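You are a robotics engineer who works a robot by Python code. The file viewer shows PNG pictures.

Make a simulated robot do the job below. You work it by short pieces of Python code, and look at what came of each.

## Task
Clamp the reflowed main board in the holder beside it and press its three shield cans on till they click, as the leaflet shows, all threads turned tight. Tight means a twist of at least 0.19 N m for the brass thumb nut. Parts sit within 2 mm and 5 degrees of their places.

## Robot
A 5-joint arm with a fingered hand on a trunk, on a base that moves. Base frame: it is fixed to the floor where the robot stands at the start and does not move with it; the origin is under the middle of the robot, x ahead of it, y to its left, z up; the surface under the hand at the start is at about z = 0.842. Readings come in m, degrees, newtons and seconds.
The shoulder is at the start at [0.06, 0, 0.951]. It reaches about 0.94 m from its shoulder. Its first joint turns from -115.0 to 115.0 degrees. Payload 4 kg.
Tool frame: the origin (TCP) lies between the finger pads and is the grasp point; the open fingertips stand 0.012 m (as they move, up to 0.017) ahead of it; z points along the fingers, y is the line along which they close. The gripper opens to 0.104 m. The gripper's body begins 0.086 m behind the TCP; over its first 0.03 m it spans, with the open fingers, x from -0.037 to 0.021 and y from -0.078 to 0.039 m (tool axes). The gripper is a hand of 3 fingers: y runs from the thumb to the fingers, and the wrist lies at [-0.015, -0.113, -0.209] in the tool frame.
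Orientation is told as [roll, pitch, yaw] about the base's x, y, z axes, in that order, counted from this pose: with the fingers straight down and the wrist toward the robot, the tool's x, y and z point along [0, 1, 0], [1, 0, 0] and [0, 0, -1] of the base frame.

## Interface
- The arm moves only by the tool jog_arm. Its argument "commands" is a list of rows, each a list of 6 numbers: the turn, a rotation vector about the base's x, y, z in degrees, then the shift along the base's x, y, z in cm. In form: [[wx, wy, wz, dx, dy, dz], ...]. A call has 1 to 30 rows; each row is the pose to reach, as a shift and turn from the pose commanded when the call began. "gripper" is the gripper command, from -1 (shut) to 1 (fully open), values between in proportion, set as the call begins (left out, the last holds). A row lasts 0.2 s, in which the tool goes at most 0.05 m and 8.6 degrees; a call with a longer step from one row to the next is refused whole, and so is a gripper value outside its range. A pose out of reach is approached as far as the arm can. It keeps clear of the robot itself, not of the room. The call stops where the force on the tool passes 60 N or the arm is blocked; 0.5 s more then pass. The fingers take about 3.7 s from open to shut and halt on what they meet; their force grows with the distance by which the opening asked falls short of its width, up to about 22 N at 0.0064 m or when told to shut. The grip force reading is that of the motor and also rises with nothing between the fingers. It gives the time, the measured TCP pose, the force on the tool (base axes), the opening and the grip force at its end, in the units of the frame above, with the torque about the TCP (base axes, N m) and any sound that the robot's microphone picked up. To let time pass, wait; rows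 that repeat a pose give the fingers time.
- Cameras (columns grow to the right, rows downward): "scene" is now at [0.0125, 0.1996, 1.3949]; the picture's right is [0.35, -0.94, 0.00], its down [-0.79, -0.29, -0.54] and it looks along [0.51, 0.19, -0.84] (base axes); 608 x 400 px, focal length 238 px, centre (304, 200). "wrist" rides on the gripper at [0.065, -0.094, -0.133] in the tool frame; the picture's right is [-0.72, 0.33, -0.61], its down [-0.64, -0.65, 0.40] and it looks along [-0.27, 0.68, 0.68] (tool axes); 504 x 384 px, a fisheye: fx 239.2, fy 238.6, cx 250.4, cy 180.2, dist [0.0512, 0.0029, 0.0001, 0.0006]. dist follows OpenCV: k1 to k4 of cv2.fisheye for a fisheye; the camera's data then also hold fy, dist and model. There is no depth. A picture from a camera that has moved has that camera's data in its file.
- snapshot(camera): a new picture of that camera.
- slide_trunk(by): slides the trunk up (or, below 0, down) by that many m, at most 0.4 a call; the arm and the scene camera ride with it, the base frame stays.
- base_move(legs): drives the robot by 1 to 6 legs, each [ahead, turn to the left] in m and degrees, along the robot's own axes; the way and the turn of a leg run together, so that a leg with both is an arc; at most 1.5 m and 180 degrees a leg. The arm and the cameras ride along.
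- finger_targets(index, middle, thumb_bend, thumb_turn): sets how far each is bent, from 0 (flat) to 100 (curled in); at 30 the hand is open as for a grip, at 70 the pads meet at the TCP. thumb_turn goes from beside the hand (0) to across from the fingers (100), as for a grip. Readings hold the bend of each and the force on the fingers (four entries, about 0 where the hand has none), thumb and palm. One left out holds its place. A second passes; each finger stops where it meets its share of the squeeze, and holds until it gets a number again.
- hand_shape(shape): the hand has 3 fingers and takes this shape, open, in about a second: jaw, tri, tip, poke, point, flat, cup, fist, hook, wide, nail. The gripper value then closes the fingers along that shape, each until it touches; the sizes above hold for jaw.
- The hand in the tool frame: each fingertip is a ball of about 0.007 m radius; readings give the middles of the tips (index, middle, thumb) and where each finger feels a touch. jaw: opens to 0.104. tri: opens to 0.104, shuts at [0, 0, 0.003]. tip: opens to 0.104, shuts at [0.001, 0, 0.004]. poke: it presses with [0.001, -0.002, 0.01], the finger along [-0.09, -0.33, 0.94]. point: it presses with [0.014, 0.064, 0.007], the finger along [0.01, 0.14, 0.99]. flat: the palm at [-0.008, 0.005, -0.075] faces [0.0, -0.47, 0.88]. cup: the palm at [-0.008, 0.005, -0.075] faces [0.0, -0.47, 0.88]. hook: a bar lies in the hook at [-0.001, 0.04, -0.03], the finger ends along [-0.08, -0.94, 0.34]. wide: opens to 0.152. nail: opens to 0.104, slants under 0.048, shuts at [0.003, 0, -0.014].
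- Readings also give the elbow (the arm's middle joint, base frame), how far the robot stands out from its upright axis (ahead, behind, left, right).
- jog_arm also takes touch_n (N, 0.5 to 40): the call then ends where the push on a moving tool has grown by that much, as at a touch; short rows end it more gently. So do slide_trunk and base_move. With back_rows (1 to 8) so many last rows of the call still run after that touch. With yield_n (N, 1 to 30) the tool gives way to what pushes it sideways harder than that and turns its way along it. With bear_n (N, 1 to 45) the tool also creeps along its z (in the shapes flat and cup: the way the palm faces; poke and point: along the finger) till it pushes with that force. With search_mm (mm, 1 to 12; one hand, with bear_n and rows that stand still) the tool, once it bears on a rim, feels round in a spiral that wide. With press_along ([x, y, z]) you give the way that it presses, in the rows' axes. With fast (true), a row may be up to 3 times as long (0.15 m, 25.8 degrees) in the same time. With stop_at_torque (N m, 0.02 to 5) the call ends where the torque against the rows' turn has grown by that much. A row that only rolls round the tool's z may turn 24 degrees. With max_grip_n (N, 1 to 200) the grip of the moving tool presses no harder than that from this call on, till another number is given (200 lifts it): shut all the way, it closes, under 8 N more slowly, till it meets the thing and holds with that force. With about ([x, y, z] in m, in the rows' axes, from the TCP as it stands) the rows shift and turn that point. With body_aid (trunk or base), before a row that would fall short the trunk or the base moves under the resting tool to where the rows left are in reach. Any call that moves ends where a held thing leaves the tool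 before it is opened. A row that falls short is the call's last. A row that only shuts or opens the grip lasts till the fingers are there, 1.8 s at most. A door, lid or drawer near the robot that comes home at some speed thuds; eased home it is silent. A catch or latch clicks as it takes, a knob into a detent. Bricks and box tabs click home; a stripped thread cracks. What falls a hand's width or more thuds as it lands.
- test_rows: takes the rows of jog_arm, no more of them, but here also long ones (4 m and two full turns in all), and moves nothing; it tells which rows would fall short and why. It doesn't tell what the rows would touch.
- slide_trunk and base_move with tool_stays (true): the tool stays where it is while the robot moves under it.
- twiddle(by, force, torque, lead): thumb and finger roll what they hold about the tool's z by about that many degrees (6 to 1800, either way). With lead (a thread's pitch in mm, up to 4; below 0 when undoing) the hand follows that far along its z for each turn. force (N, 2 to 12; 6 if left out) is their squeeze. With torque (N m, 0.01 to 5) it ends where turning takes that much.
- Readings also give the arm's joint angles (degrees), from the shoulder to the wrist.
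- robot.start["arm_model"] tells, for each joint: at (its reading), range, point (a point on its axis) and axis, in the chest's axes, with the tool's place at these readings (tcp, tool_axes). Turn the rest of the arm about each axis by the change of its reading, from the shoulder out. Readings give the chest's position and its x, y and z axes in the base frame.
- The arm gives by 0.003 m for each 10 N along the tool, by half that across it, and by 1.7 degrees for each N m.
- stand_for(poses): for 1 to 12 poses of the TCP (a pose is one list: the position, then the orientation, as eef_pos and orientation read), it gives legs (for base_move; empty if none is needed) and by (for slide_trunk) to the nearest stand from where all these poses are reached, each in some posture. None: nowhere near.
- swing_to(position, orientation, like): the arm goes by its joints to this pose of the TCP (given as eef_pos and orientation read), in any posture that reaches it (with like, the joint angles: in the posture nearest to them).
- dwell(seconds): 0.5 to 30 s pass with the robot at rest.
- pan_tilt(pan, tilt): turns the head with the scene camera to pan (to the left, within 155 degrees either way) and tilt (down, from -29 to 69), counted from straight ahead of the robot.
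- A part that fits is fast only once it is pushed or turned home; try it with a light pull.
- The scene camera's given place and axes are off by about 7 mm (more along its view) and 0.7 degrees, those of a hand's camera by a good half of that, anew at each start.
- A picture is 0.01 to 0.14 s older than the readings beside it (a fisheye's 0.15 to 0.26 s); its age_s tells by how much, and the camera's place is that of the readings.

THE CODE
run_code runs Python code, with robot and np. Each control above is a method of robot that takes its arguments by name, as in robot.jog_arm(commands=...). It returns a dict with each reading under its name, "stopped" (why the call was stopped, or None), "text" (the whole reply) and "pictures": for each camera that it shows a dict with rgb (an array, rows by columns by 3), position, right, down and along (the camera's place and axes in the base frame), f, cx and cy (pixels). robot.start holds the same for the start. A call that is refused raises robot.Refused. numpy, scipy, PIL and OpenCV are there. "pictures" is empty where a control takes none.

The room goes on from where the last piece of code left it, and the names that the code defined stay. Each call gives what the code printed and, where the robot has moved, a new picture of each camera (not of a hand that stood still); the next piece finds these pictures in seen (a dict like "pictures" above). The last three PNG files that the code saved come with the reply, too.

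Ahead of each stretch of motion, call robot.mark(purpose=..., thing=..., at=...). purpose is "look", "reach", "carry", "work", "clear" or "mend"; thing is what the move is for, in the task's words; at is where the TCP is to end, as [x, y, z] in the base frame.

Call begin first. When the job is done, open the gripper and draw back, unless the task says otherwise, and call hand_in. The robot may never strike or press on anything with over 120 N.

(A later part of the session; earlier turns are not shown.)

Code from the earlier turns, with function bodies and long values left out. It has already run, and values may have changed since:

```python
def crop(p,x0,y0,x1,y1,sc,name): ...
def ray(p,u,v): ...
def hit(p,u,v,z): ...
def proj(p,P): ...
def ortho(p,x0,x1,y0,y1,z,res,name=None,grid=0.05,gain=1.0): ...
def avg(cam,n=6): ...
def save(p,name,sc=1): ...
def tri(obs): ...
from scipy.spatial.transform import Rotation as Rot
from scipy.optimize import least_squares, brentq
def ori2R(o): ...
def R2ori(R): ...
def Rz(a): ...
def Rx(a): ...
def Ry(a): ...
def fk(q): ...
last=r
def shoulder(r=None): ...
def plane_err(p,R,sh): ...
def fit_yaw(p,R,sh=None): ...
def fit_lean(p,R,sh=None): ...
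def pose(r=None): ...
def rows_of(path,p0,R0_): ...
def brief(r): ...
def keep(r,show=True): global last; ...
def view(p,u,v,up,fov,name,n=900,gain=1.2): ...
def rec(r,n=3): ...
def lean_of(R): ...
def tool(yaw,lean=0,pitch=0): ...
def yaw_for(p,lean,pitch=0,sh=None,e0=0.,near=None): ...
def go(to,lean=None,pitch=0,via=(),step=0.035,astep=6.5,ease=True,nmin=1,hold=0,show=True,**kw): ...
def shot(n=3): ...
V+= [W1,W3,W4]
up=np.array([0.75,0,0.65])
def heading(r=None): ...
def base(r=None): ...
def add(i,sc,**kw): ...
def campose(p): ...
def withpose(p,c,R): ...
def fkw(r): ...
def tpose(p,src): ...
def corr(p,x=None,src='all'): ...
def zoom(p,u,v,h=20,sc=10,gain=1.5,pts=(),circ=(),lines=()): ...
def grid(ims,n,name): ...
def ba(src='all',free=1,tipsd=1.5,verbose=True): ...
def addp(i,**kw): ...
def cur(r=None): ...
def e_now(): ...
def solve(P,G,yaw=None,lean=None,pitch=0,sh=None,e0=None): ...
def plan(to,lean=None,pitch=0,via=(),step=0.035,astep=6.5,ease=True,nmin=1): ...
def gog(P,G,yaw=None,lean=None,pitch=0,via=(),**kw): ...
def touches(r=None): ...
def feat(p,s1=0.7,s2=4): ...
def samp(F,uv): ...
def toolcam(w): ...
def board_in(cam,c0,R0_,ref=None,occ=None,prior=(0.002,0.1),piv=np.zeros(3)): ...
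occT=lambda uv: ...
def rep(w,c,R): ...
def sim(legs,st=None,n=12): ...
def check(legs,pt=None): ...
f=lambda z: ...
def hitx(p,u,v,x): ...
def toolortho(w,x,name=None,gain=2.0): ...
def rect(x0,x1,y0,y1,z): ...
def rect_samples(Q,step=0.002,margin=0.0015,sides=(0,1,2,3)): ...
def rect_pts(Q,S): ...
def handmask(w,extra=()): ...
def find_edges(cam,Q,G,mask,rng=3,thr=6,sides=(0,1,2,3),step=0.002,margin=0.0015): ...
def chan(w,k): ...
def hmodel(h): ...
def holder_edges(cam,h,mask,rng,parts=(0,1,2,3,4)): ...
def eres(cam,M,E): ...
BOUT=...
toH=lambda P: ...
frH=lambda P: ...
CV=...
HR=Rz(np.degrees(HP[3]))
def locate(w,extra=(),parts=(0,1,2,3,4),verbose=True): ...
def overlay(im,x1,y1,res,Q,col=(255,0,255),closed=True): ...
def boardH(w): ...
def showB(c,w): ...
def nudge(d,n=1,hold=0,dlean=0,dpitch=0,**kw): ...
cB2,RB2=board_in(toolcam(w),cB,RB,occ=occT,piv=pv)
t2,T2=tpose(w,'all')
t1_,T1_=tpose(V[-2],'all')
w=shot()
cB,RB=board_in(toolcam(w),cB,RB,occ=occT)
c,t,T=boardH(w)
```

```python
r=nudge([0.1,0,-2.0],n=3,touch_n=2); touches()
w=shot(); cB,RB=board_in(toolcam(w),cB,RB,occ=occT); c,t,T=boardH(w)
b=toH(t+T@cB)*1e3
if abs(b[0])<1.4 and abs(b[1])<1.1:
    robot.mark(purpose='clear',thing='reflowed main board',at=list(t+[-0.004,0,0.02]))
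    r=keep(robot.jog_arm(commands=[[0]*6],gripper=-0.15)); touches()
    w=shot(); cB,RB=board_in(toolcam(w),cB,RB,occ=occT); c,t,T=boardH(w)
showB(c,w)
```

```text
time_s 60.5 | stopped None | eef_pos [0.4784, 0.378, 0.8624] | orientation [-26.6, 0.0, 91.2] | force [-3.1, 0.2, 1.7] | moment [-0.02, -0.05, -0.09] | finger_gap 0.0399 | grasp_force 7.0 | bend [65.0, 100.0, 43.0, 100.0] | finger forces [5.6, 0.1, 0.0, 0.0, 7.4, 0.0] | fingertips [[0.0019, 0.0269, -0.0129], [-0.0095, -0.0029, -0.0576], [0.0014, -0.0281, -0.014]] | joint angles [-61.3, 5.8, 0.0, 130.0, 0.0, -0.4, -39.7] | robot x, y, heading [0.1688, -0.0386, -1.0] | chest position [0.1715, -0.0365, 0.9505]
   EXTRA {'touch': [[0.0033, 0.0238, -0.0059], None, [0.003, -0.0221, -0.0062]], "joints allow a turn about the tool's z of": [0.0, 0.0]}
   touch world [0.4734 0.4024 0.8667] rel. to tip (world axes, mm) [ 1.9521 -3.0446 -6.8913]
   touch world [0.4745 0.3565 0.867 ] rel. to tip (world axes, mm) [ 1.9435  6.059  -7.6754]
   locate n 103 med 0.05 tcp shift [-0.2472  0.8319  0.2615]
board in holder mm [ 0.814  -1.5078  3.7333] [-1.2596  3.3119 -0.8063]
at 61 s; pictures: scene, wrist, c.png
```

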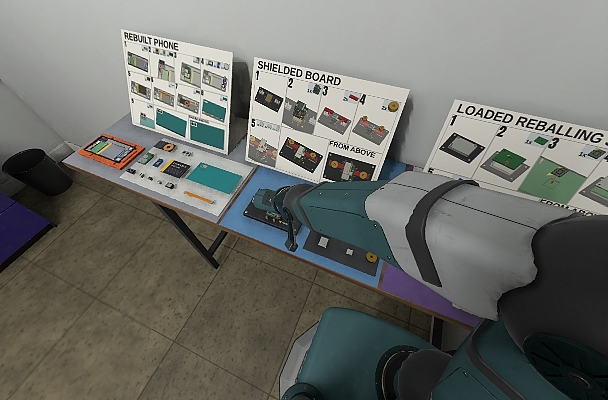

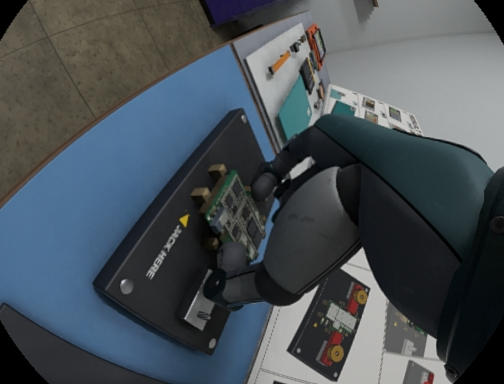

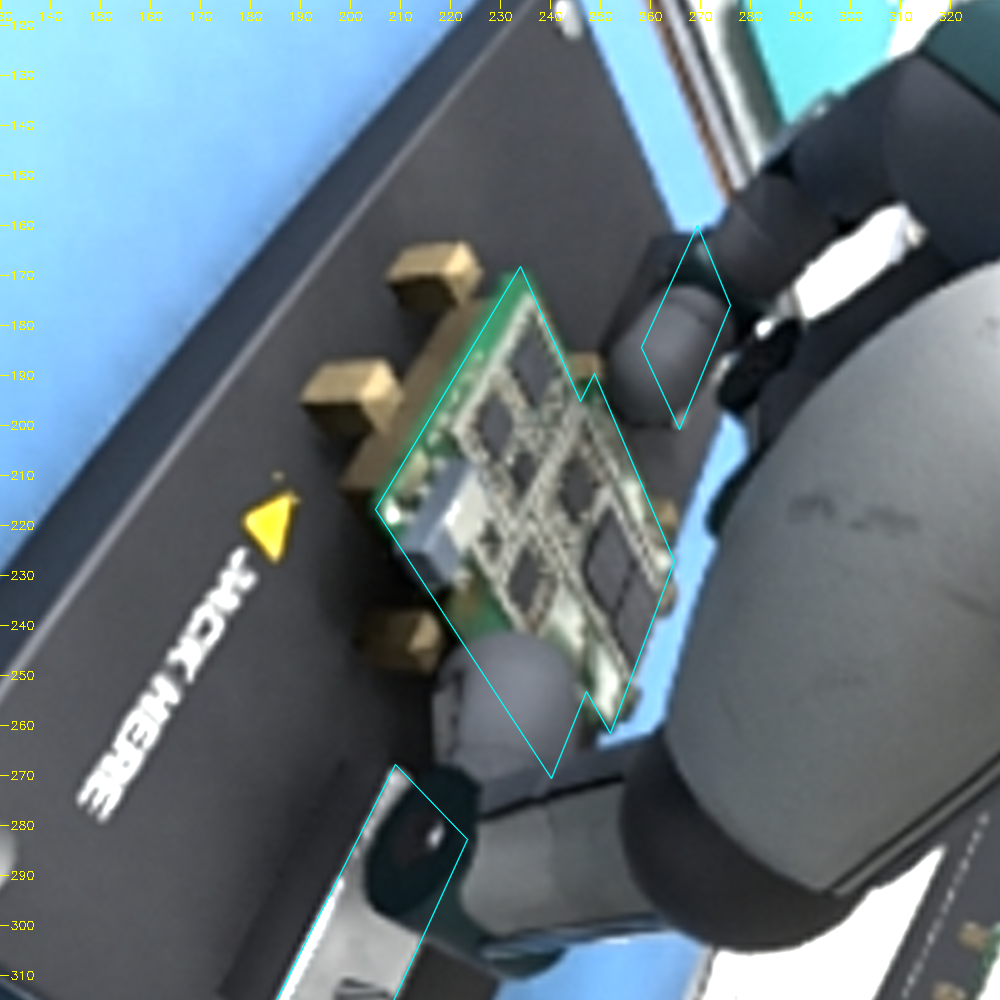

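```python
r=nudge([-0.8,1.4,0],n=1,dlean=-0.4,hold=1); touches()
w=shot(); cB,RB=board_in(toolcam(w),cB,RB,occ=occT); c,t,T=boardH(w)
b=toH(t+T@cB)*1e3
if abs(b[0])<1.2 and abs(b[1])<1.0:
    robot.mark(purpose='clear',thing='reflowed main board',at=list(t+[-0.004,0,0.02]))
    r=keep(robot.jog_arm(commands=[[0]*6],gripper=-0.15)); touches()
    w=shot(); cB,RB=board_in(toolcam(w),cB,RB,occ=occT); c,t,T=boardH(w)
showB(c,w)
```

```text
time_s 61.0 | stopped None | eef_pos [0.4786, 0.3806, 0.8624] | orientation [-26.6, 0.0, 91.6] | force [-0.8, -0.3, 0.0] | moment [-0.03, -0.01, -0.03] | finger_gap 0.0394 | grasp_force 6.9 | bend [65.0, 100.0, 43.0, 100.0] | finger forces [5.1, 0.0, 0.1, 0.0, 6.8, 0.0] | fingertips [[0.0019, 0.0269, -0.0129], [-0.0095, -0.0029, -0.0576], [0.0014, -0.0281, -0.014]] | joint angles [-61.5, 5.9, 0.0, 129.8, 0.0, -0.3, -39.9] | robot x, y, heading [0.1689, -0.0386, -1.0] | chest position [0.1717, -0.0364, 0.9504]
   EXTRA {'touch': [[0.0023, 0.0235, -0.0059], None, [0.0029, -0.0227, -0.0066]], "joints allow a turn about the tool's z of": [0.0, 0.0]}
   touch world [0.4731 0.4042 0.8669] rel. to tip (world axes, mm) [ 2.8823 -3.3195 -6.4337]
   touch world [0.4735 0.358  0.8673] rel. to tip (world axes, mm) [ 1.8413  5.4559 -7.281 ]
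   locate n 103 med 0.048 tcp shift [ 0.2439 -0.9002 -0.7422]
board in holder mm [ 0.9416 -0.5903  2.1246] [-0.8525  2.2397 -0.9033]
time_s 61.9 | stopped None | eef_pos [0.4787, 0.3809, 0.8625] | orientation [-26.7, 0.0, 91.5] | force [-3.1, 0.9, -0.9] | moment [-0.01, -0.03, -0.11] | finger_gap 0.042 | grasp_force 0.1 | bend [63.0, 100.0, 41.0, 100.0] | finger forces [0.6, 0.0, 0.0, 0.1, 2.2, 0.1] | fingertips [[0.002, 0.0275, -0.0139], [-0.0095, -0.0029, -0.0576], [0.0008, -0.0301, -0.0154]] | joint angles [-61.5, 6.0, 0.0, 129.8, 0.0, -0.4, -40.0] | robot x, y, heading [0.1688, -0.0386, -1.0] | chest position [0.1715, -0.0363, 0.9505]
   EXTRA {'mean force': [-1.82, 0.44, -0.34], 'touch': [[0.0038, 0.0257, -0.0059], None, [-0.0075, -0.0516, -0.0164]], "joints allow a turn about the tool's z of": [0.0, 0.0]}
   touch world [0.4717 0.4067 0.8661] rel. to tip (world axes, mm) [ 2.0488 -1.7409 -7.9531]
   touch world [0.4791 0.3296 0.8805] rel. to tip (world axes, mm) [  7.5455 -21.3028   4.6254]
   locate n 106 med 0.049 tcp shift [-0.0836  0.6709 -0.6129]
board in holder mm [ 1.1391  0.6756 -0.0452] [ 0.0093  0.0599 -1.0476]
at 62 s; pictures: scene, wrist, c.png
```

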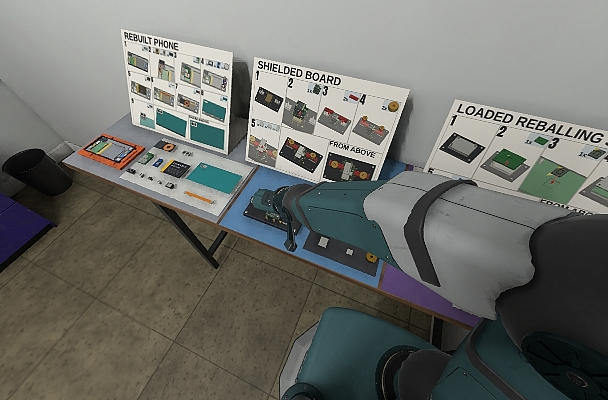

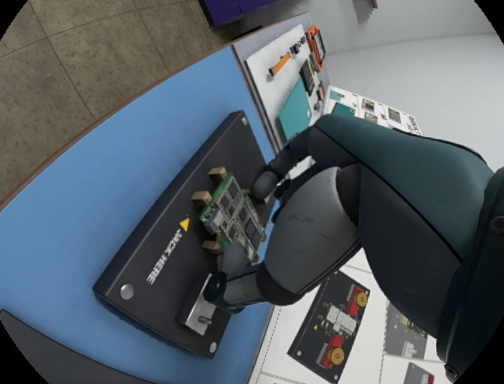

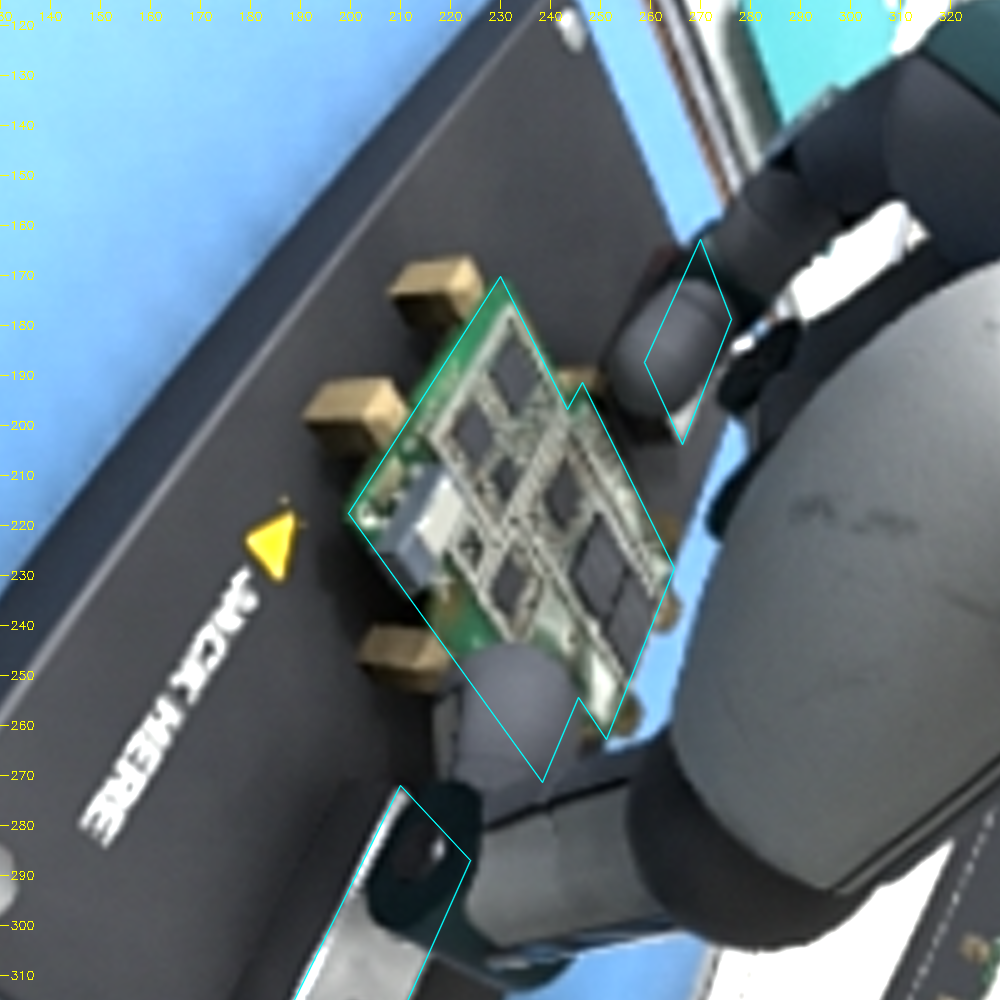

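```python
p,R=cur()
r=go(p+[-0.005,0,0.03],None,None,via=[p+[-0.003,0,0.004]],step=0.012)
robot.mark(purpose='reach',thing='first red clamp',at=[0.576,0.15,0.862])
r=go([0.53,0.39,0.935],0,0,via=[[0.48,0.385,0.935]])
r=keep(robot.hand_shape(shape='jaw'))
w=shot(); c,t,T=locate(w,[proj(corr(w),frH([0,0,0.001])+BOUT@(HR@Rz(90)).T)],parts=(1,2,3,4))
bw,Rw=board_in(c,frH([0,0,0.0009]),HR@Rz(90),ref=CV[0]); print(toH(bw)*1e3,Rot.from_matrix(HR.T@Rw@Rz(-90)).as_euler('xyz',degrees=True))
def orthoH(c,x0,x1,y0,y1,z,res,name=None,gain=1.5,grid=0.01):
    q=withpose(c,toH(c['position']),HR.T@campose(c)[1]); return ortho(q,x0,x1,y0,y1,z,res,name,grid,gain)
CB1=c; orthoH(c,-0.045,0.045,-0.045,0.045,0.002,0.00009,'a.png'); print(c['position'])
```

```text
time_s 63.2 | stopped None | eef_pos [0.4712, 0.3806, 0.893] | orientation [-26.8, -0.1, 92.1] | force [0.8, -0.9, -0.3] | moment [-0.03, -0.01, 0.01] | finger_gap 0.0427 | grasp_force 0.0 | bend [62.0, 94.0, 40.0, 100.0] | finger forces [0.0, 0.0, 0.0, 0.0, 0.0, 0.0] | fingertips [[0.0013, 0.0288, -0.0139], [-0.0091, -0.0036, -0.0491], [0.0013, -0.0294, -0.0152]] | joint angles [-62.1, 2.2, 0.0, 128.4, 0.0, 4.8, -39.9] | robot x, y, heading [0.1688, -0.0386, -1.0] | chest position [0.1718, -0.0364, 0.9505]
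   EXTRA {"joints allow a turn about the tool's z of": [0.0, 0.0]}
time_s 65.7 | stopped None | eef_pos [0.5293, 0.3911, 0.9372] | orientation [-0.1, -0.1, 53.6] | force [0.6, 0.2, 0.4] | moment [0.01, 0.02, -0.03] | finger_gap 0.0427 | grasp_force 0.2 | bend [62.0, 93.0, 40.0, 100.0] | finger forces [0.0, 0.1, 0.0, 0.0, 0.0, 0.0] | fingertips [[0.0013, 0.0288, -0.0139], [-0.0087, -0.0031, -0.0471], [0.0013, -0.0294, -0.0152]] | joint angles [-54.2, 7.1, 0.0, 111.7, 0.0, 24.2, -0.2] | robot x, y, heading [0.1688, -0.0386, -1.0] | chest position [0.1717, -0.0365, 0.9505]
   EXTRA {"joints allow a turn about the tool's z of": [0.0, 0.0]}
time_s 66.6 | stopped None | eef_pos [0.5294, 0.391, 0.9373] | orientation [-0.2, 0.0, 53.6] | force [0.0, 0.2, 0.3] | moment [0.01, 0.0, 0.01] | finger_gap 0.0925 | grasp_force 0.1 | bend [32.0, 33.0, 36.0, 99.0] | finger forces [0.0, 0.0, 0.0, 0.0, 0.0, 0.0] | fingertips [[0.0066, 0.0573, 0.003], [-0.011, 0.0551, 0.0038], [0.0009, -0.0575, 0.0017]] | joint angles [-54.1, 7.1, 0.0, 111.8, 0.0, 24.1, -0.3] | robot x, y, heading [0.1688, -0.0386, -1.0] | chest position [0.1717, -0.0364, 0.9505]
   locate n 228 med 0.05 tcp shift [-0.374   0.2247 -0.5309]
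[ 0.1561 -0.0951  1.3408] [ 1.4299  0.4412 -1.014 ]
[0.4324 0.355  1.0631]
at 67 s; pictures: scene, wrist, a.png
```

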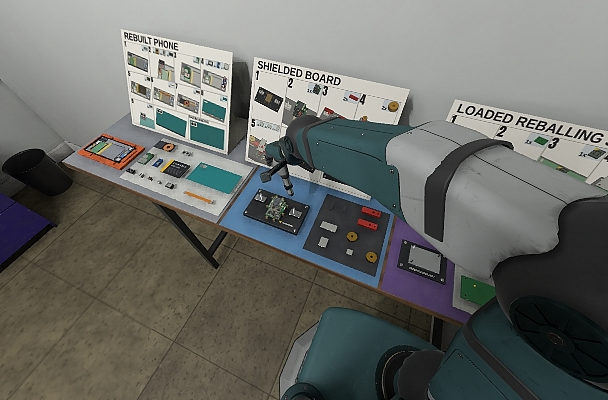

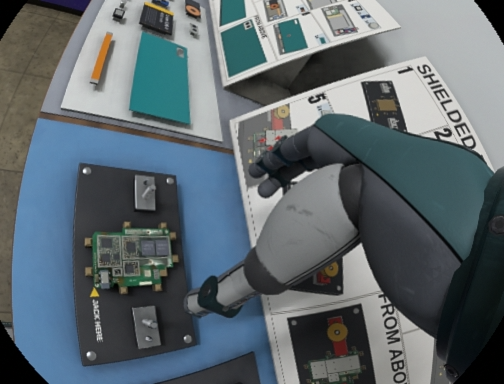

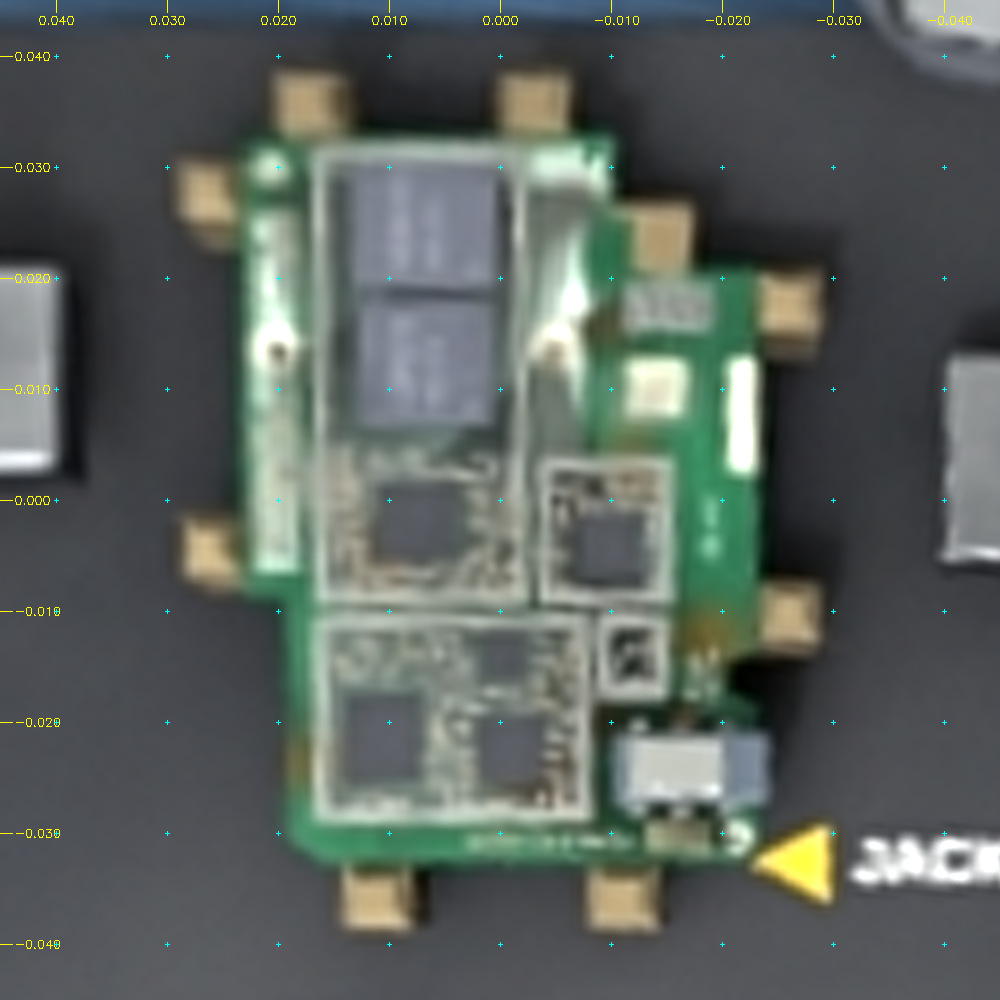

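```python
c1=withpose(V[1],*campose(CV[0]))
grid([ortho(c1,0.51,0.60,0.10,0.19,0.861,0.0002,grid=0.01,gain=1.3),ortho(CV[6],0.51,0.60,0.10,0.19,0.861,0.0002,grid=0.01,gain=1.5),ortho(CV[7],0.51,0.60,0.10,0.19,0.861,0.0002,grid=0.01,gain=1.5),
      ortho(CV[3],0.51,0.60,0.10,0.19,0.861,0.0002,grid=0.01,gain=1.3),ortho(CV[0],0.51,0.60,0.10,0.19,0.861,0.0002,grid=0.01,gain=1.3),ortho(seen['scene'],0.51,0.60,0.10,0.19,0.861,0.0002,grid=0.01,gain=1.3)],3,'a.png')
def ik(p,R,st=None,z=None,q0=None):
    x,y,h=st if st is not None else (*base(),heading()); z=last['chest position'][2] if z is None else z
    pl=Rz(-h)@(p-np.array([x,y,z])); Rl=Rz(-h)@R
    def res(q):
        a,b=fk([q[0],q[1],0,q[2],0,q[3],q[4]]); return np.r_[(a-pl)*10,Rot.from_matrix(b@Rl.T).as_rotvec()]
    so=least_squares(res,q0 if q0 is not None else [-np.degrees(np.arctan2(pl[1],pl[0]-.06)),20,90,30,0]); return so.x.round(1),np.abs(so.fun).max().round(4)
for a in(-8,8):
    sh=np.array([0.022,0.43+0.015-0.465*np.tan(np.radians(a)),0.95])
    for z in(0.875,0.9,0.93):
        t,y,l=solve([0.487,0.43,z],[0,0,0],yaw=181.1,sh=sh,e0=0); print(a,z,l,ik(t,tool(y,l),(sh[0],sh[1]+.06,-90),q0=[-90,40,60,100,170]))
```

```text
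-8 0.875 -7.670403026977629 (array([-81. ,  39.5,  73.5, 104.7, 167.4]), np.float64(0.0001))
-8 0.9 -7.670403026977629 (array([-81. ,  38.2,  71.5, 108. , 167.4]), np.float64(0.0001))
-8 0.93 -7.670403026977629 (array([-81. ,  37. ,  68.6, 112.1, 167.4]), np.float64(0.0001))
8 0.875 5.790604072735857 (array([-98.7,  39.4,  74.1, 103.9, 189.6]), np.float64(0.0001))
8 0.9 5.790604072735857 (array([-98.7,  38.1,  72.1, 107.1, 189.6]), np.float64(0.0001))
8 0.93 5.790604072735857 (array([-98.7,  36.9,  69.3, 111.2, 189.6]), np.float64(0.0001))
at 67 s; pictures: a.png
```

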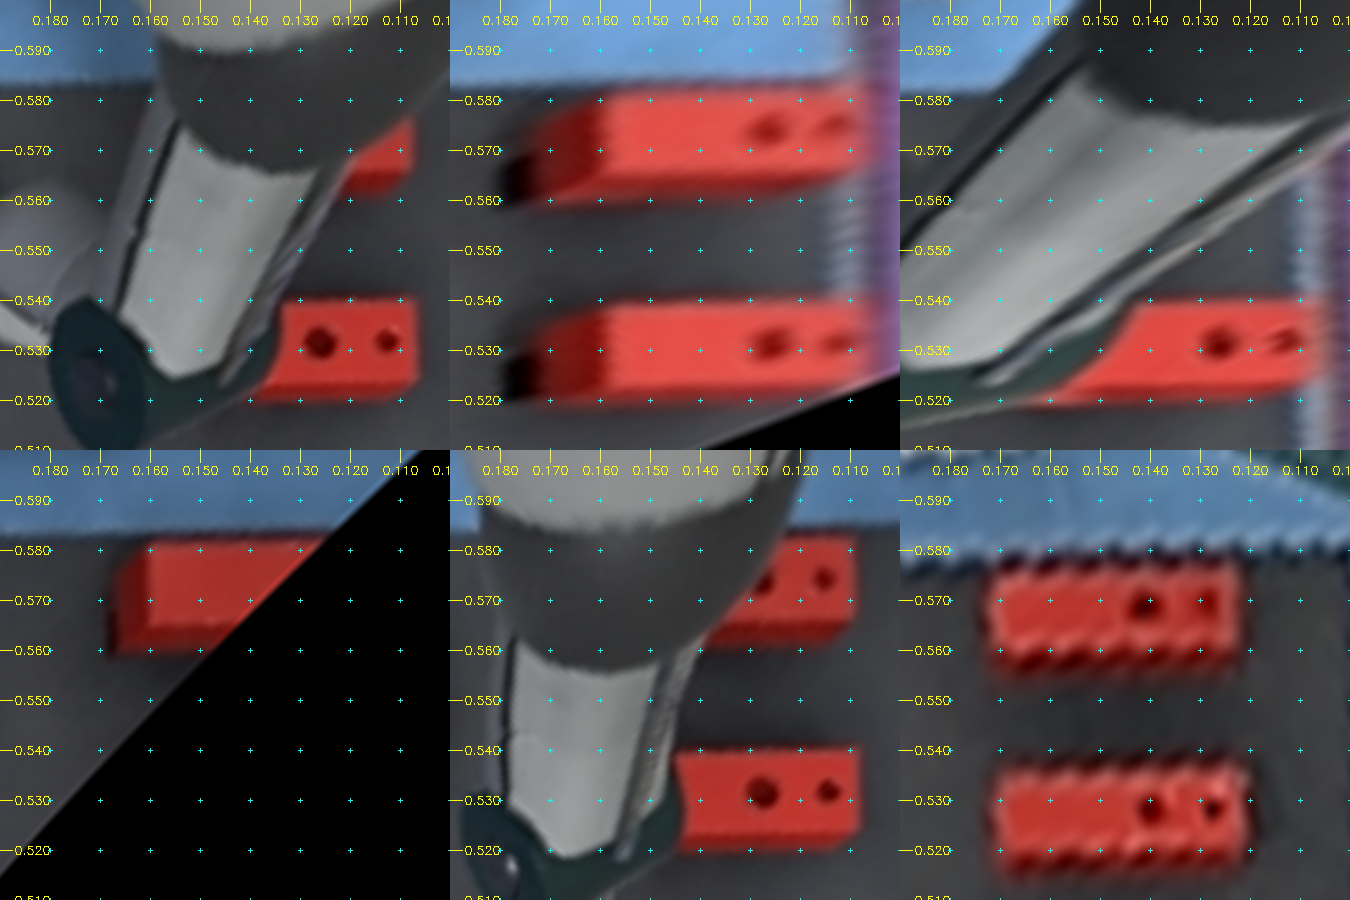

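```python
def legs_to(x,y,h,kind):
    h0=heading(); dh=h-h0
    mk={'arc_line':lambda z:[[z[0],dh],[z[1],0]],'line_arc':lambda z:[[z[1],0],[z[0],dh]]}[kind]
    z=least_squares(lambda z:sim(mk(z))[-1,:2]-[x,y],[0,0]).x; return [[float(a),float(b)] for a,b in mk(z)]
def carry_pose(P,st):
    "where the TCP must be now to end at P once the base stands at st"
    return np.r_[base(),0]+Rz(heading()-st[2])@(np.array(P)-[st[0],st[1],0])
st=(0.025,0.166,-90); legs=legs_to(*st,'arc_line'); t1=carry_pose([0.531,0.140,0.915],st); print(legs,t1); check(legs,t1)
print(robot.test_rows(commands=[[float(v) for v in q] for q in plan(t1,0)])['text'])
robot.mark(purpose='reach',thing='first red clamp',at=[0.5314,0.1315,0.862])
r=go(t1,0,0,via=[[0.40,0.46,0.937]],gripper=-0.44)
r=keep(robot.base_move(legs=legs)); print(heading(),base())
keep(robot.pan_tilt(pan=100,tilt=55),False)
w=shot(); save(w,'a.png',2.2)
```

```text
[[-0.23162470092573847, -89.19783128080286], [-0.05363161698071514, 0.0]] [0.2048 0.4692 0.915 ]
end [  0.025   0.166 -90.   ] hand end [0.531 0.14  0.915] hand x 0.251 0.531 y 0.086 0.462 chest clear 0.042 leg clear 0.482 wall 0.049
every row is in reach
fingertips at the last pose, as now bent (base frame): [[0.196, 0.528, 0.913], [0.214, 0.527, 0.911], [0.204, 0.41, 0.913]]
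time_s 69.8 | stopped None | eef_pos [0.2045, 0.4695, 0.9146] | orientation [0.1, -0.3, 91.1] | force [0.2, 0.2, 0.9] | moment [0.0, 0.01, 0.02] | finger_gap 0.0274 | grasp_force 0.0 | bend [59.0, 59.0, 60.0, 100.0] | finger forces [0.1, 0.1, 0.1, 0.1, 0.0, 0.0] | fingertips [[0.0052, 0.0212, 0.0042], [-0.0105, 0.022, 0.0047], [-0.0004, -0.0236, 0.0022]] | joint angles [-92.1, 6.4, 0.0, 116.4, 0.0, 20.0, 0.1] | robot x, y, heading [0.1688, -0.0386, -1.0] | chest position [0.1718, -0.0365, 0.9505]
   EXTRA {"joints allow a turn about the tool's z of": [0.0, 0.0]}
time_s 75.0 | stopped None | eef_pos [0.5305, 0.1373, 0.9151] | orientation [0.1, -0.3, 1.5] | force [-0.8, 0.8, 0.1] | moment [0.04, -0.04, -0.03] | finger_gap 0.0274 | grasp_force 0.2 | bend [59.0, 59.0, 60.0, 100.0] | finger forces [0.0, 0.0, 0.0, 0.0, 0.0, 0.1] | fingertips [[0.0052, 0.0212, 0.0042], [-0.0105, 0.022, 0.0047], [-0.0004, -0.0236, 0.0022]] | joint angles [-92.2, 6.4, 0.0, 116.5, 0.0, 19.8, 0.2] | robot x, y, heading [0.0241, 0.1681, -90.8] | chest position [0.0244, 0.1673, 0.951]
   EXTRA {'cut short': 'leg 1'}
-90.50991897439015 [0.0244 0.1673]
at 77 s; pictures: scene, wrist, a.png
```

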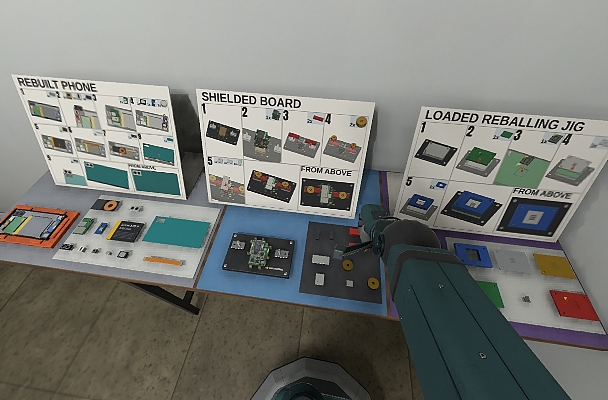

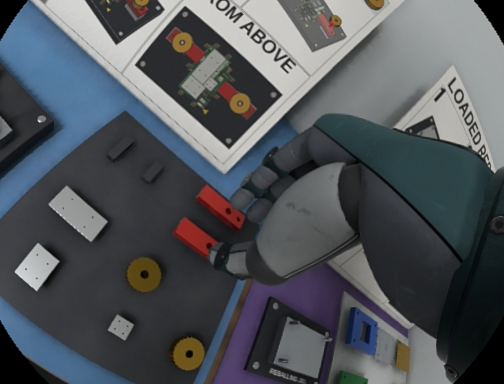

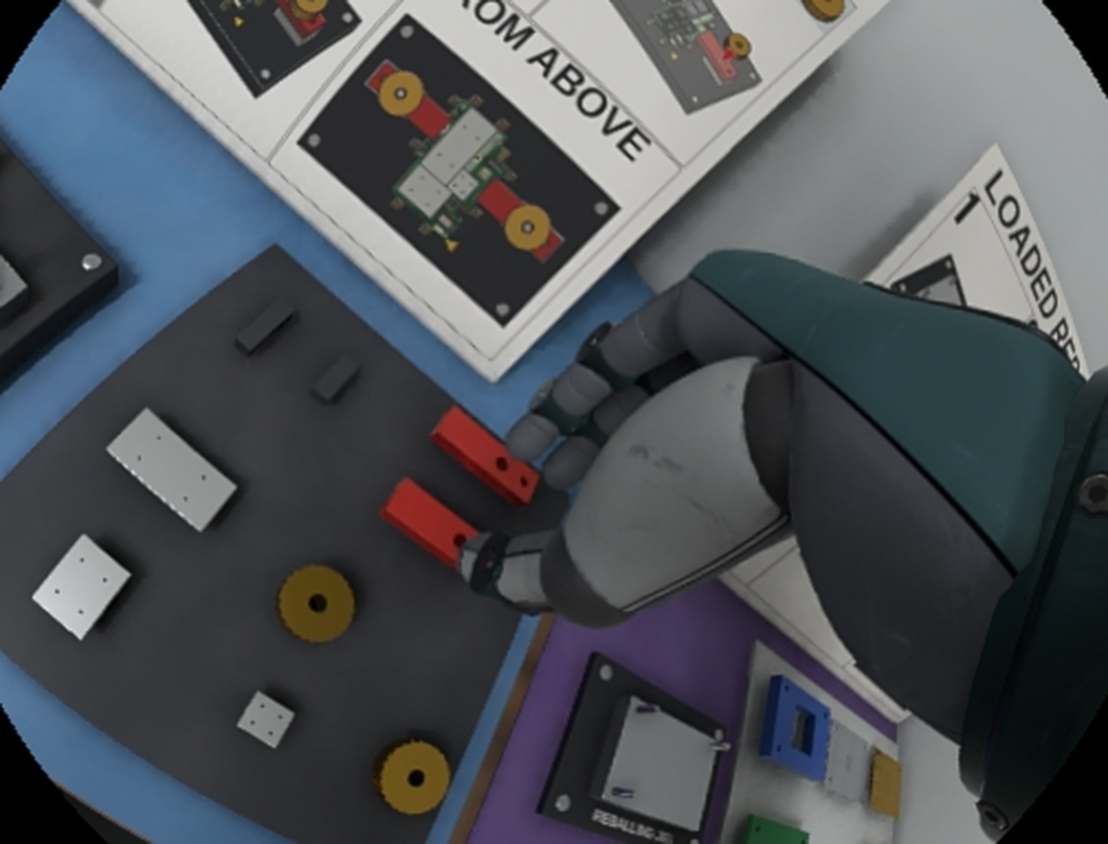

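```python
WM=w; cm=corr(w); iM=len(V)-1
ortho(cm,0.41,0.60,0.09,0.26,0.861,0.0002,'a.png',grid=0.01,gain=1.4)
view(cm,208,76,up,42,'b.png',gain=1.5)
def fit_rect(cams,cx,cy,z,yaw,hx,hy,ch='lum',fix=(),masks=None,rngs=(4,2,1.5),margin=0.0015,step=0.0015):
    x0=np.array([cx,cy,z,np.radians(yaw),hx,hy]); x=x0.copy()
    Q=lambda x:np.array([x[0],x[1],x[2]])+rect(-x[4],x[4],-x[5],x[5],0)@Rz(np.degrees(x[3])).T
    masks=masks or [handmask(c) for c in cams]; Gs=[chan(c,ch) for c in cams]
    wt=np.array([1e5 if i in fix else 1 for i in range(6)])
    for rng in rngs:
        Es=[find_edges(c,Q(x),G,m,rng,margin=margin,step=step) for c,G,m in zip(cams,Gs,masks)]
        so=least_squares(lambda x:np.concatenate([eres(c,[Q(x)],[(0,)+e]) for c,e in zip(cams,Es) if e]+[(x-x0)*wt]),x,loss='cauchy',f_scale=0.5,x_scale=1e-3); x=so.x
    print('rect',x[:3],'yaw %.2f'%np.degrees(x[3]),'size',2e3*x[4:],'n',len(so.fun),'med',np.median(np.abs(so.fun)).round(2))
    return x,Q(x)
CAN={}
CAN['big']=fit_rect([CV[0],CV[3],CV[7],CV[8],cm],0.485,0.2275,0.8545,1.2,0.0098,0.021)[0]
CAN['mid']=fit_rect([CV[0],CV[7],CV[8],cm],0.4375,0.2245,0.8545,1.2,0.0128,0.0098)[0]
CAN['small']=fit_rect([CV[0],cm],0.439,0.156,0.8545,1.2,0.0064,0.007)[0]
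```

```text
rect [0.4848 0.2279 0.856 ] yaw 1.14 size [20.3475 42.3638] n 385 med 0.1
rect [0.437  0.225  0.8559] yaw 0.87 size [25.2534 19.838 ] n 190 med 0.29
rect [0.4387 0.1555 0.8584] yaw 0.86 size [13.0957 14.1272] n 78 med 0.12
at 77 s; pictures: a.png, b.png
```

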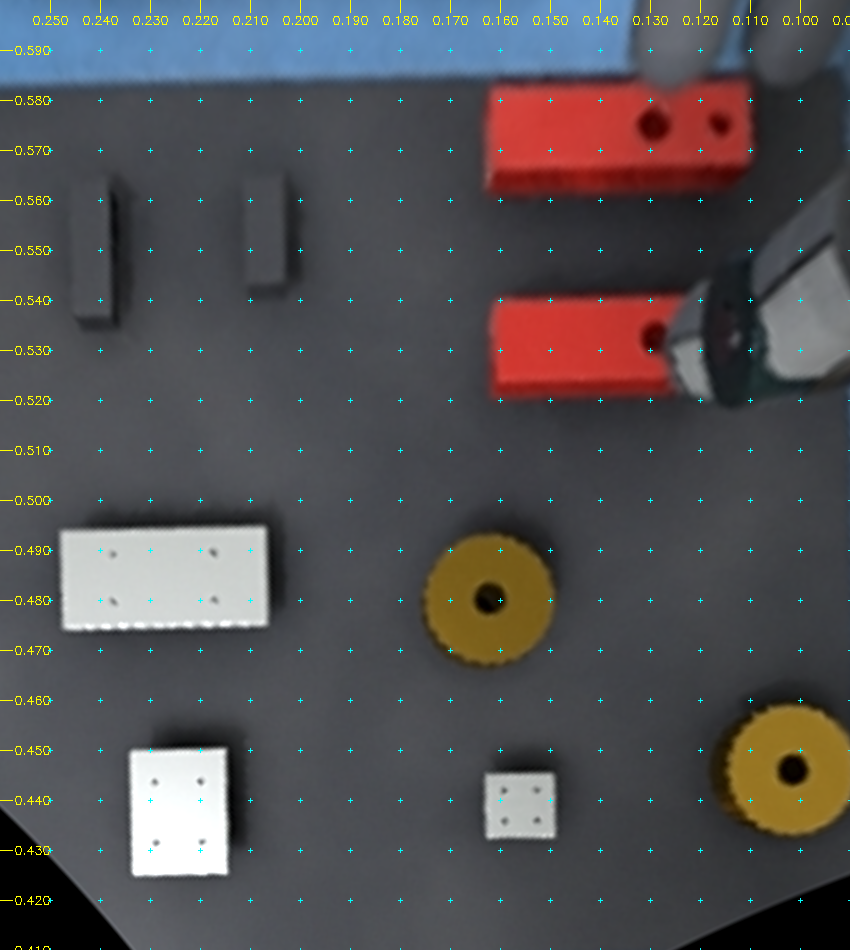

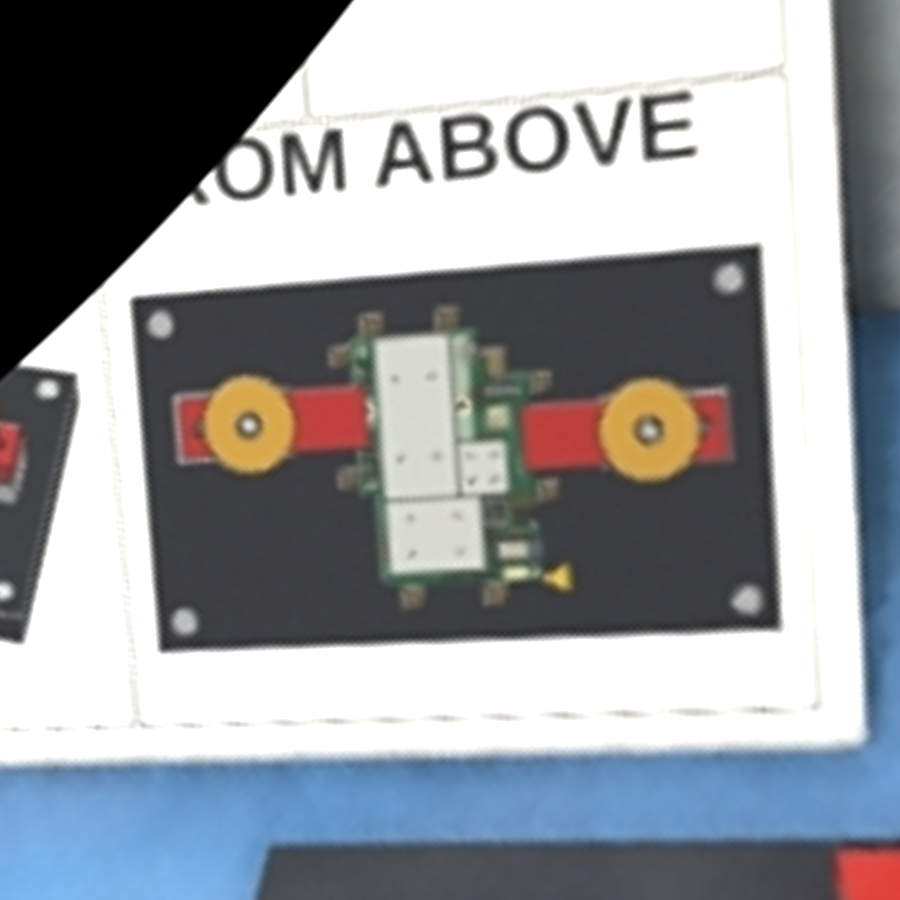

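```python
r=gog([0.5324,0.1335,0.861],[0,0,0],yaw=1.15,via=[[0.5324,0.1335,0.89]],step=0.012); touches()
w=shot(); Wc0=w
if max(r['finger forces'])<1.5:
    r=keep(robot.jog_arm(commands=[[0]*6]*2,gripper=-1,max_grip_n=12)); touches()
    w=shot()
grid([zoom(Wc0,228,215,50,8,1.6),zoom(w,228,215,50,8,1.6)],2,'a.png')
```

```text
time_s 78.6 | stopped None | eef_pos [0.5321, 0.1336, 0.8627] | orientation [-0.1, -0.1, 1.4] | force [0.8, 0.7, 3.2] | moment [-0.03, -0.15, 0.02] | finger_gap 0.0273 | grasp_force 0.1 | bend [59.0, 59.0, 60.0, 100.0] | finger forces [0.0, 3.1, 0.0, 0.1, 0.0, 0.0] | fingertips [[0.0052, 0.0212, 0.0042], [-0.0105, 0.022, 0.0047], [-0.0004, -0.0236, 0.0022]] | joint angles [-91.8, 11.4, 0.0, 119.7, 0.0, 11.7, -0.2] | robot x, y, heading [0.0241, 0.1681, -90.9] | chest position [0.0242, 0.1674, 0.951]
   EXTRA {'touch': [None, [-0.0101, 0.0364, 0.0012], None], "joints allow a turn about the tool's z of": [0.0, 0.0]}
   G at [0.5326 0.1335 0.8624] yaw,pitch,lean [ 1.41 -0.18 -0.13]
   touch world [0.5693 0.1243 0.8613] rel. to tip (world axes, mm) [14.3749  0.7614  3.5431]
at 79 s; pictures: scene, wrist, a.png
```

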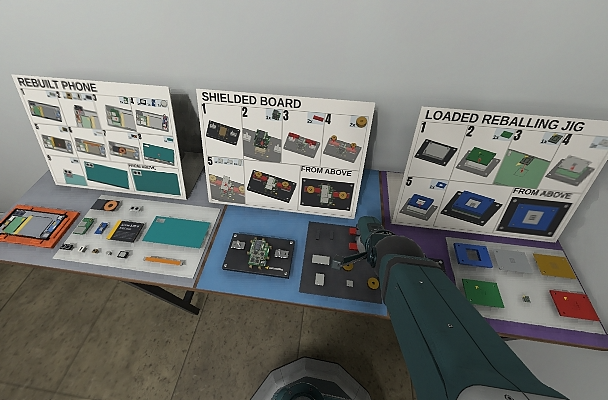

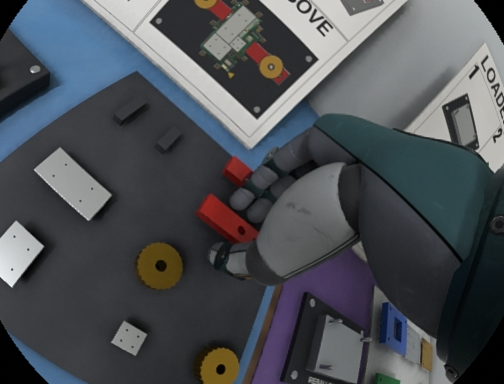

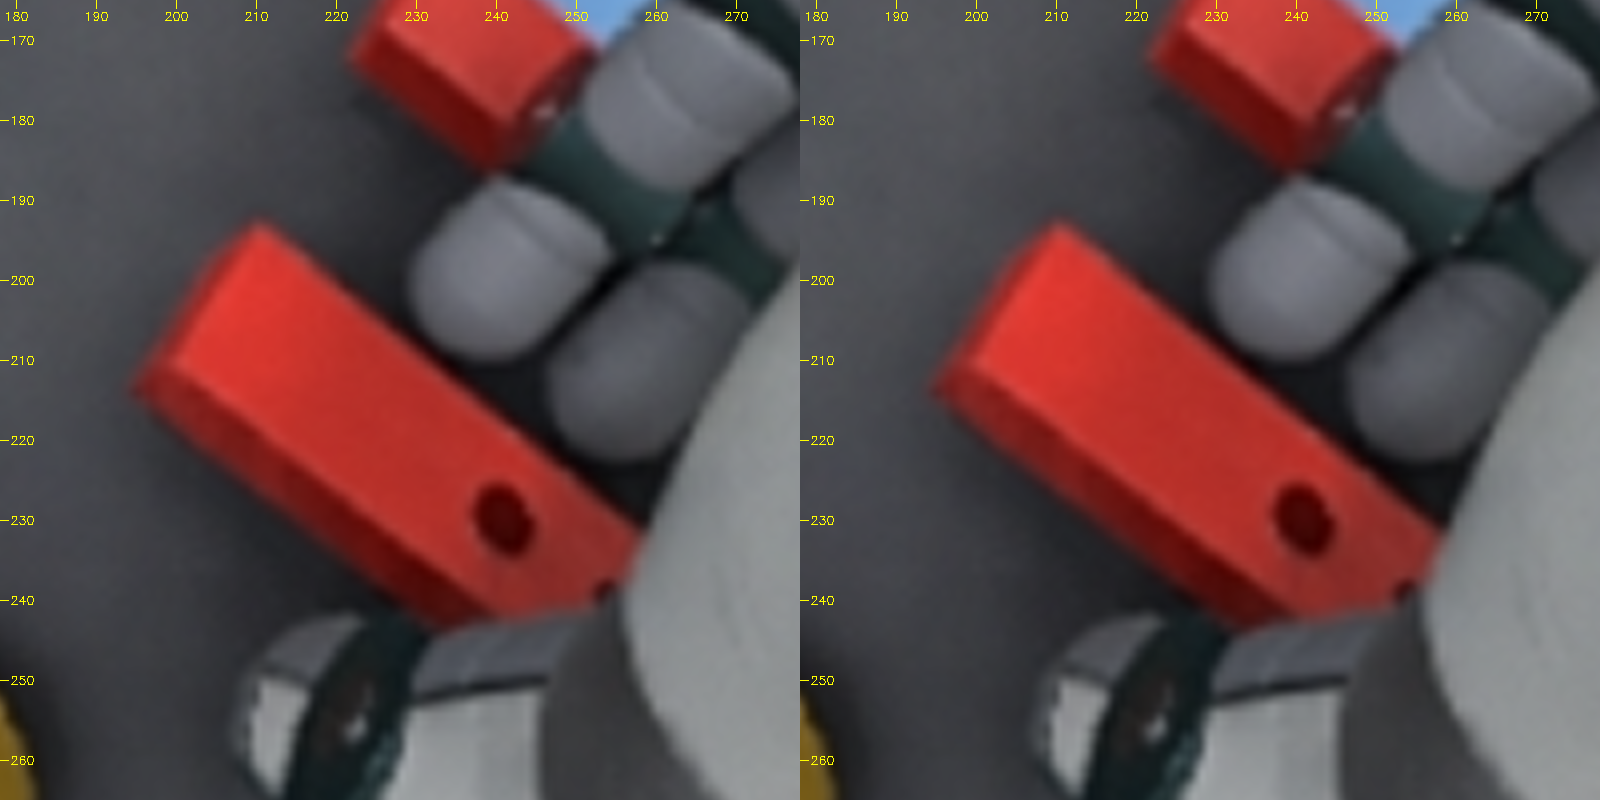

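```python
r=nudge([0,0,1.6],show=False)
r=keep(robot.jog_arm(commands=[[0,0,0,-0.05,0,0],[0,0,0,-0.1,0,0],[0,0,0,-0.1,0,-0.1],[0,0,0,-0.1,0,-0.22]],gripper=-0.58)); touches()
r=keep(robot.jog_arm(commands=[[0]*6]*2,gripper=-1,max_grip_n=12)); touches()
Wc1=shot()
robot.mark(purpose='carry',thing='first red clamp',at=list(frH([0.0042,-0.047,0.008])))
r=keep(robot.jog_arm(commands=[[0,0,0,0,0,z] for z in(0.3,1.0,2.0)])); touches()
w=shot(); grid([zoom(Wc1,228,205,50,8,1.6),zoom(w,228,205,50,8,1.6)],2,'a.png')
```

```text
time_s 80.4 | stopped None | eef_pos [0.5318, 0.133, 0.8606] | orientation [-0.1, 0.1, 1.4] | force [-0.7, -0.2, -0.5] | moment [-0.01, 0.0, 0.02] | finger_gap 0.0211 | grasp_force 0.0 | bend [62.0, 62.0, 62.0, 100.0] | finger forces [0.0, 0.0, 0.1, 0.0, 0.0, 0.0] | fingertips [[0.006, 0.0191, 0.0031], [-0.0108, 0.0184, 0.0048], [-0.0002, -0.0192, 0.0039]] | joint angles [-91.7, 11.5, 0.0, 119.7, 0.0, 11.9, -0.2] | robot x, y, heading [0.0241, 0.1681, -90.9] | chest position [0.0245, 0.1673, 0.951]
   EXTRA {"joints allow a turn about the tool's z of": [0.0, 0.0]}
time_s 81.8 | stopped None | eef_pos [0.5314, 0.1329, 0.86] | orientation [-0.1, 0.1, 1.4] | force [-0.4, 0.6, 0.4] | moment [-0.01, -0.01, 0.0] | finger_gap 0.0123 | grasp_force 11.8 | bend [66.0, 66.0, 65.0, 100.0] | finger forces [7.6, 4.2, 0.0, 0.1, 11.9, 0.1] | fingertips [[0.005, 0.012, 0.0037], [-0.0108, 0.0122, 0.003], [-0.0001, -0.0125, 0.0036]] | joint angles [-91.7, 11.6, 0.0, 119.8, 0.0, 11.7, -0.2] | robot x, y, heading [0.0241, 0.1681, -90.9] | chest position [0.0244, 0.1673, 0.951]
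   EXTRA {'mean force': [0.19, -0.06, 0.08], 'touch': [[0.0054, 0.008, 0.0037], [-0.0108, 0.0078, 0.0027], [0.0005, -0.008, 0.0027]], "joints allow a turn about the tool's z of": [0.0, 0.0]}
   touch world [0.5394 0.1385 0.8561] rel. to tip (world axes, mm) [-4.0083  0.3062  0.0081]
   touch world [0.5396 0.1223 0.8572] rel. to tip (world axes, mm) [-4.3981 -0.1025  0.3098]
   touch world [0.5235 0.1332 0.8572] rel. to tip (world axes, mm) [4.4867 0.7071 0.8888]
time_s 82.8 | stopped None | eef_pos [0.5306, 0.1333, 0.8806] | orientation [-0.1, 0.1, 1.4] | force [-0.7, 0.0, -0.1] | moment [-0.02, 0.01, 0.0] | finger_gap 0.0121 | grasp_force 11.8 | bend [66.0, 66.0, 65.0, 100.0] | finger forces [7.7, 4.3, 0.1, 0.2, 12.0, 0.0] | fingertips [[0.005, 0.012, 0.0037], [-0.0117, 0.0129, 0.004], [-0.0001, -0.0125, 0.0036]] | joint angles [-91.8, 9.6, 0.0, 118.6, 0.0, 15.0, -0.1] | robot x, y, heading [0.0241, 0.1681, -90.9] | chest position [0.0244, 0.1673, 0.951]
   EXTRA {'touch': [[0.0048, 0.008, 0.0048], [-0.0097, 0.0084, 0.0033], [0.0002, -0.0079, 0.0029]], "joints allow a turn about the tool's z of": [0.0, 0.0]}
   touch world [0.5389 0.1386 0.8751] rel. to tip (world axes, mm) [-3.997  -0.2968 -1.089 ]
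   touch world [0.5397 0.1241 0.8767] rel. to tip (world axes, mm) [-4.5446  1.8927  0.71  ]
   touch world [0.5232 0.1336 0.8771] rel. to tip (world axes, mm) [4.5934 0.4107 0.6872]
at 83 s; pictures: scene, wrist, a.png
```

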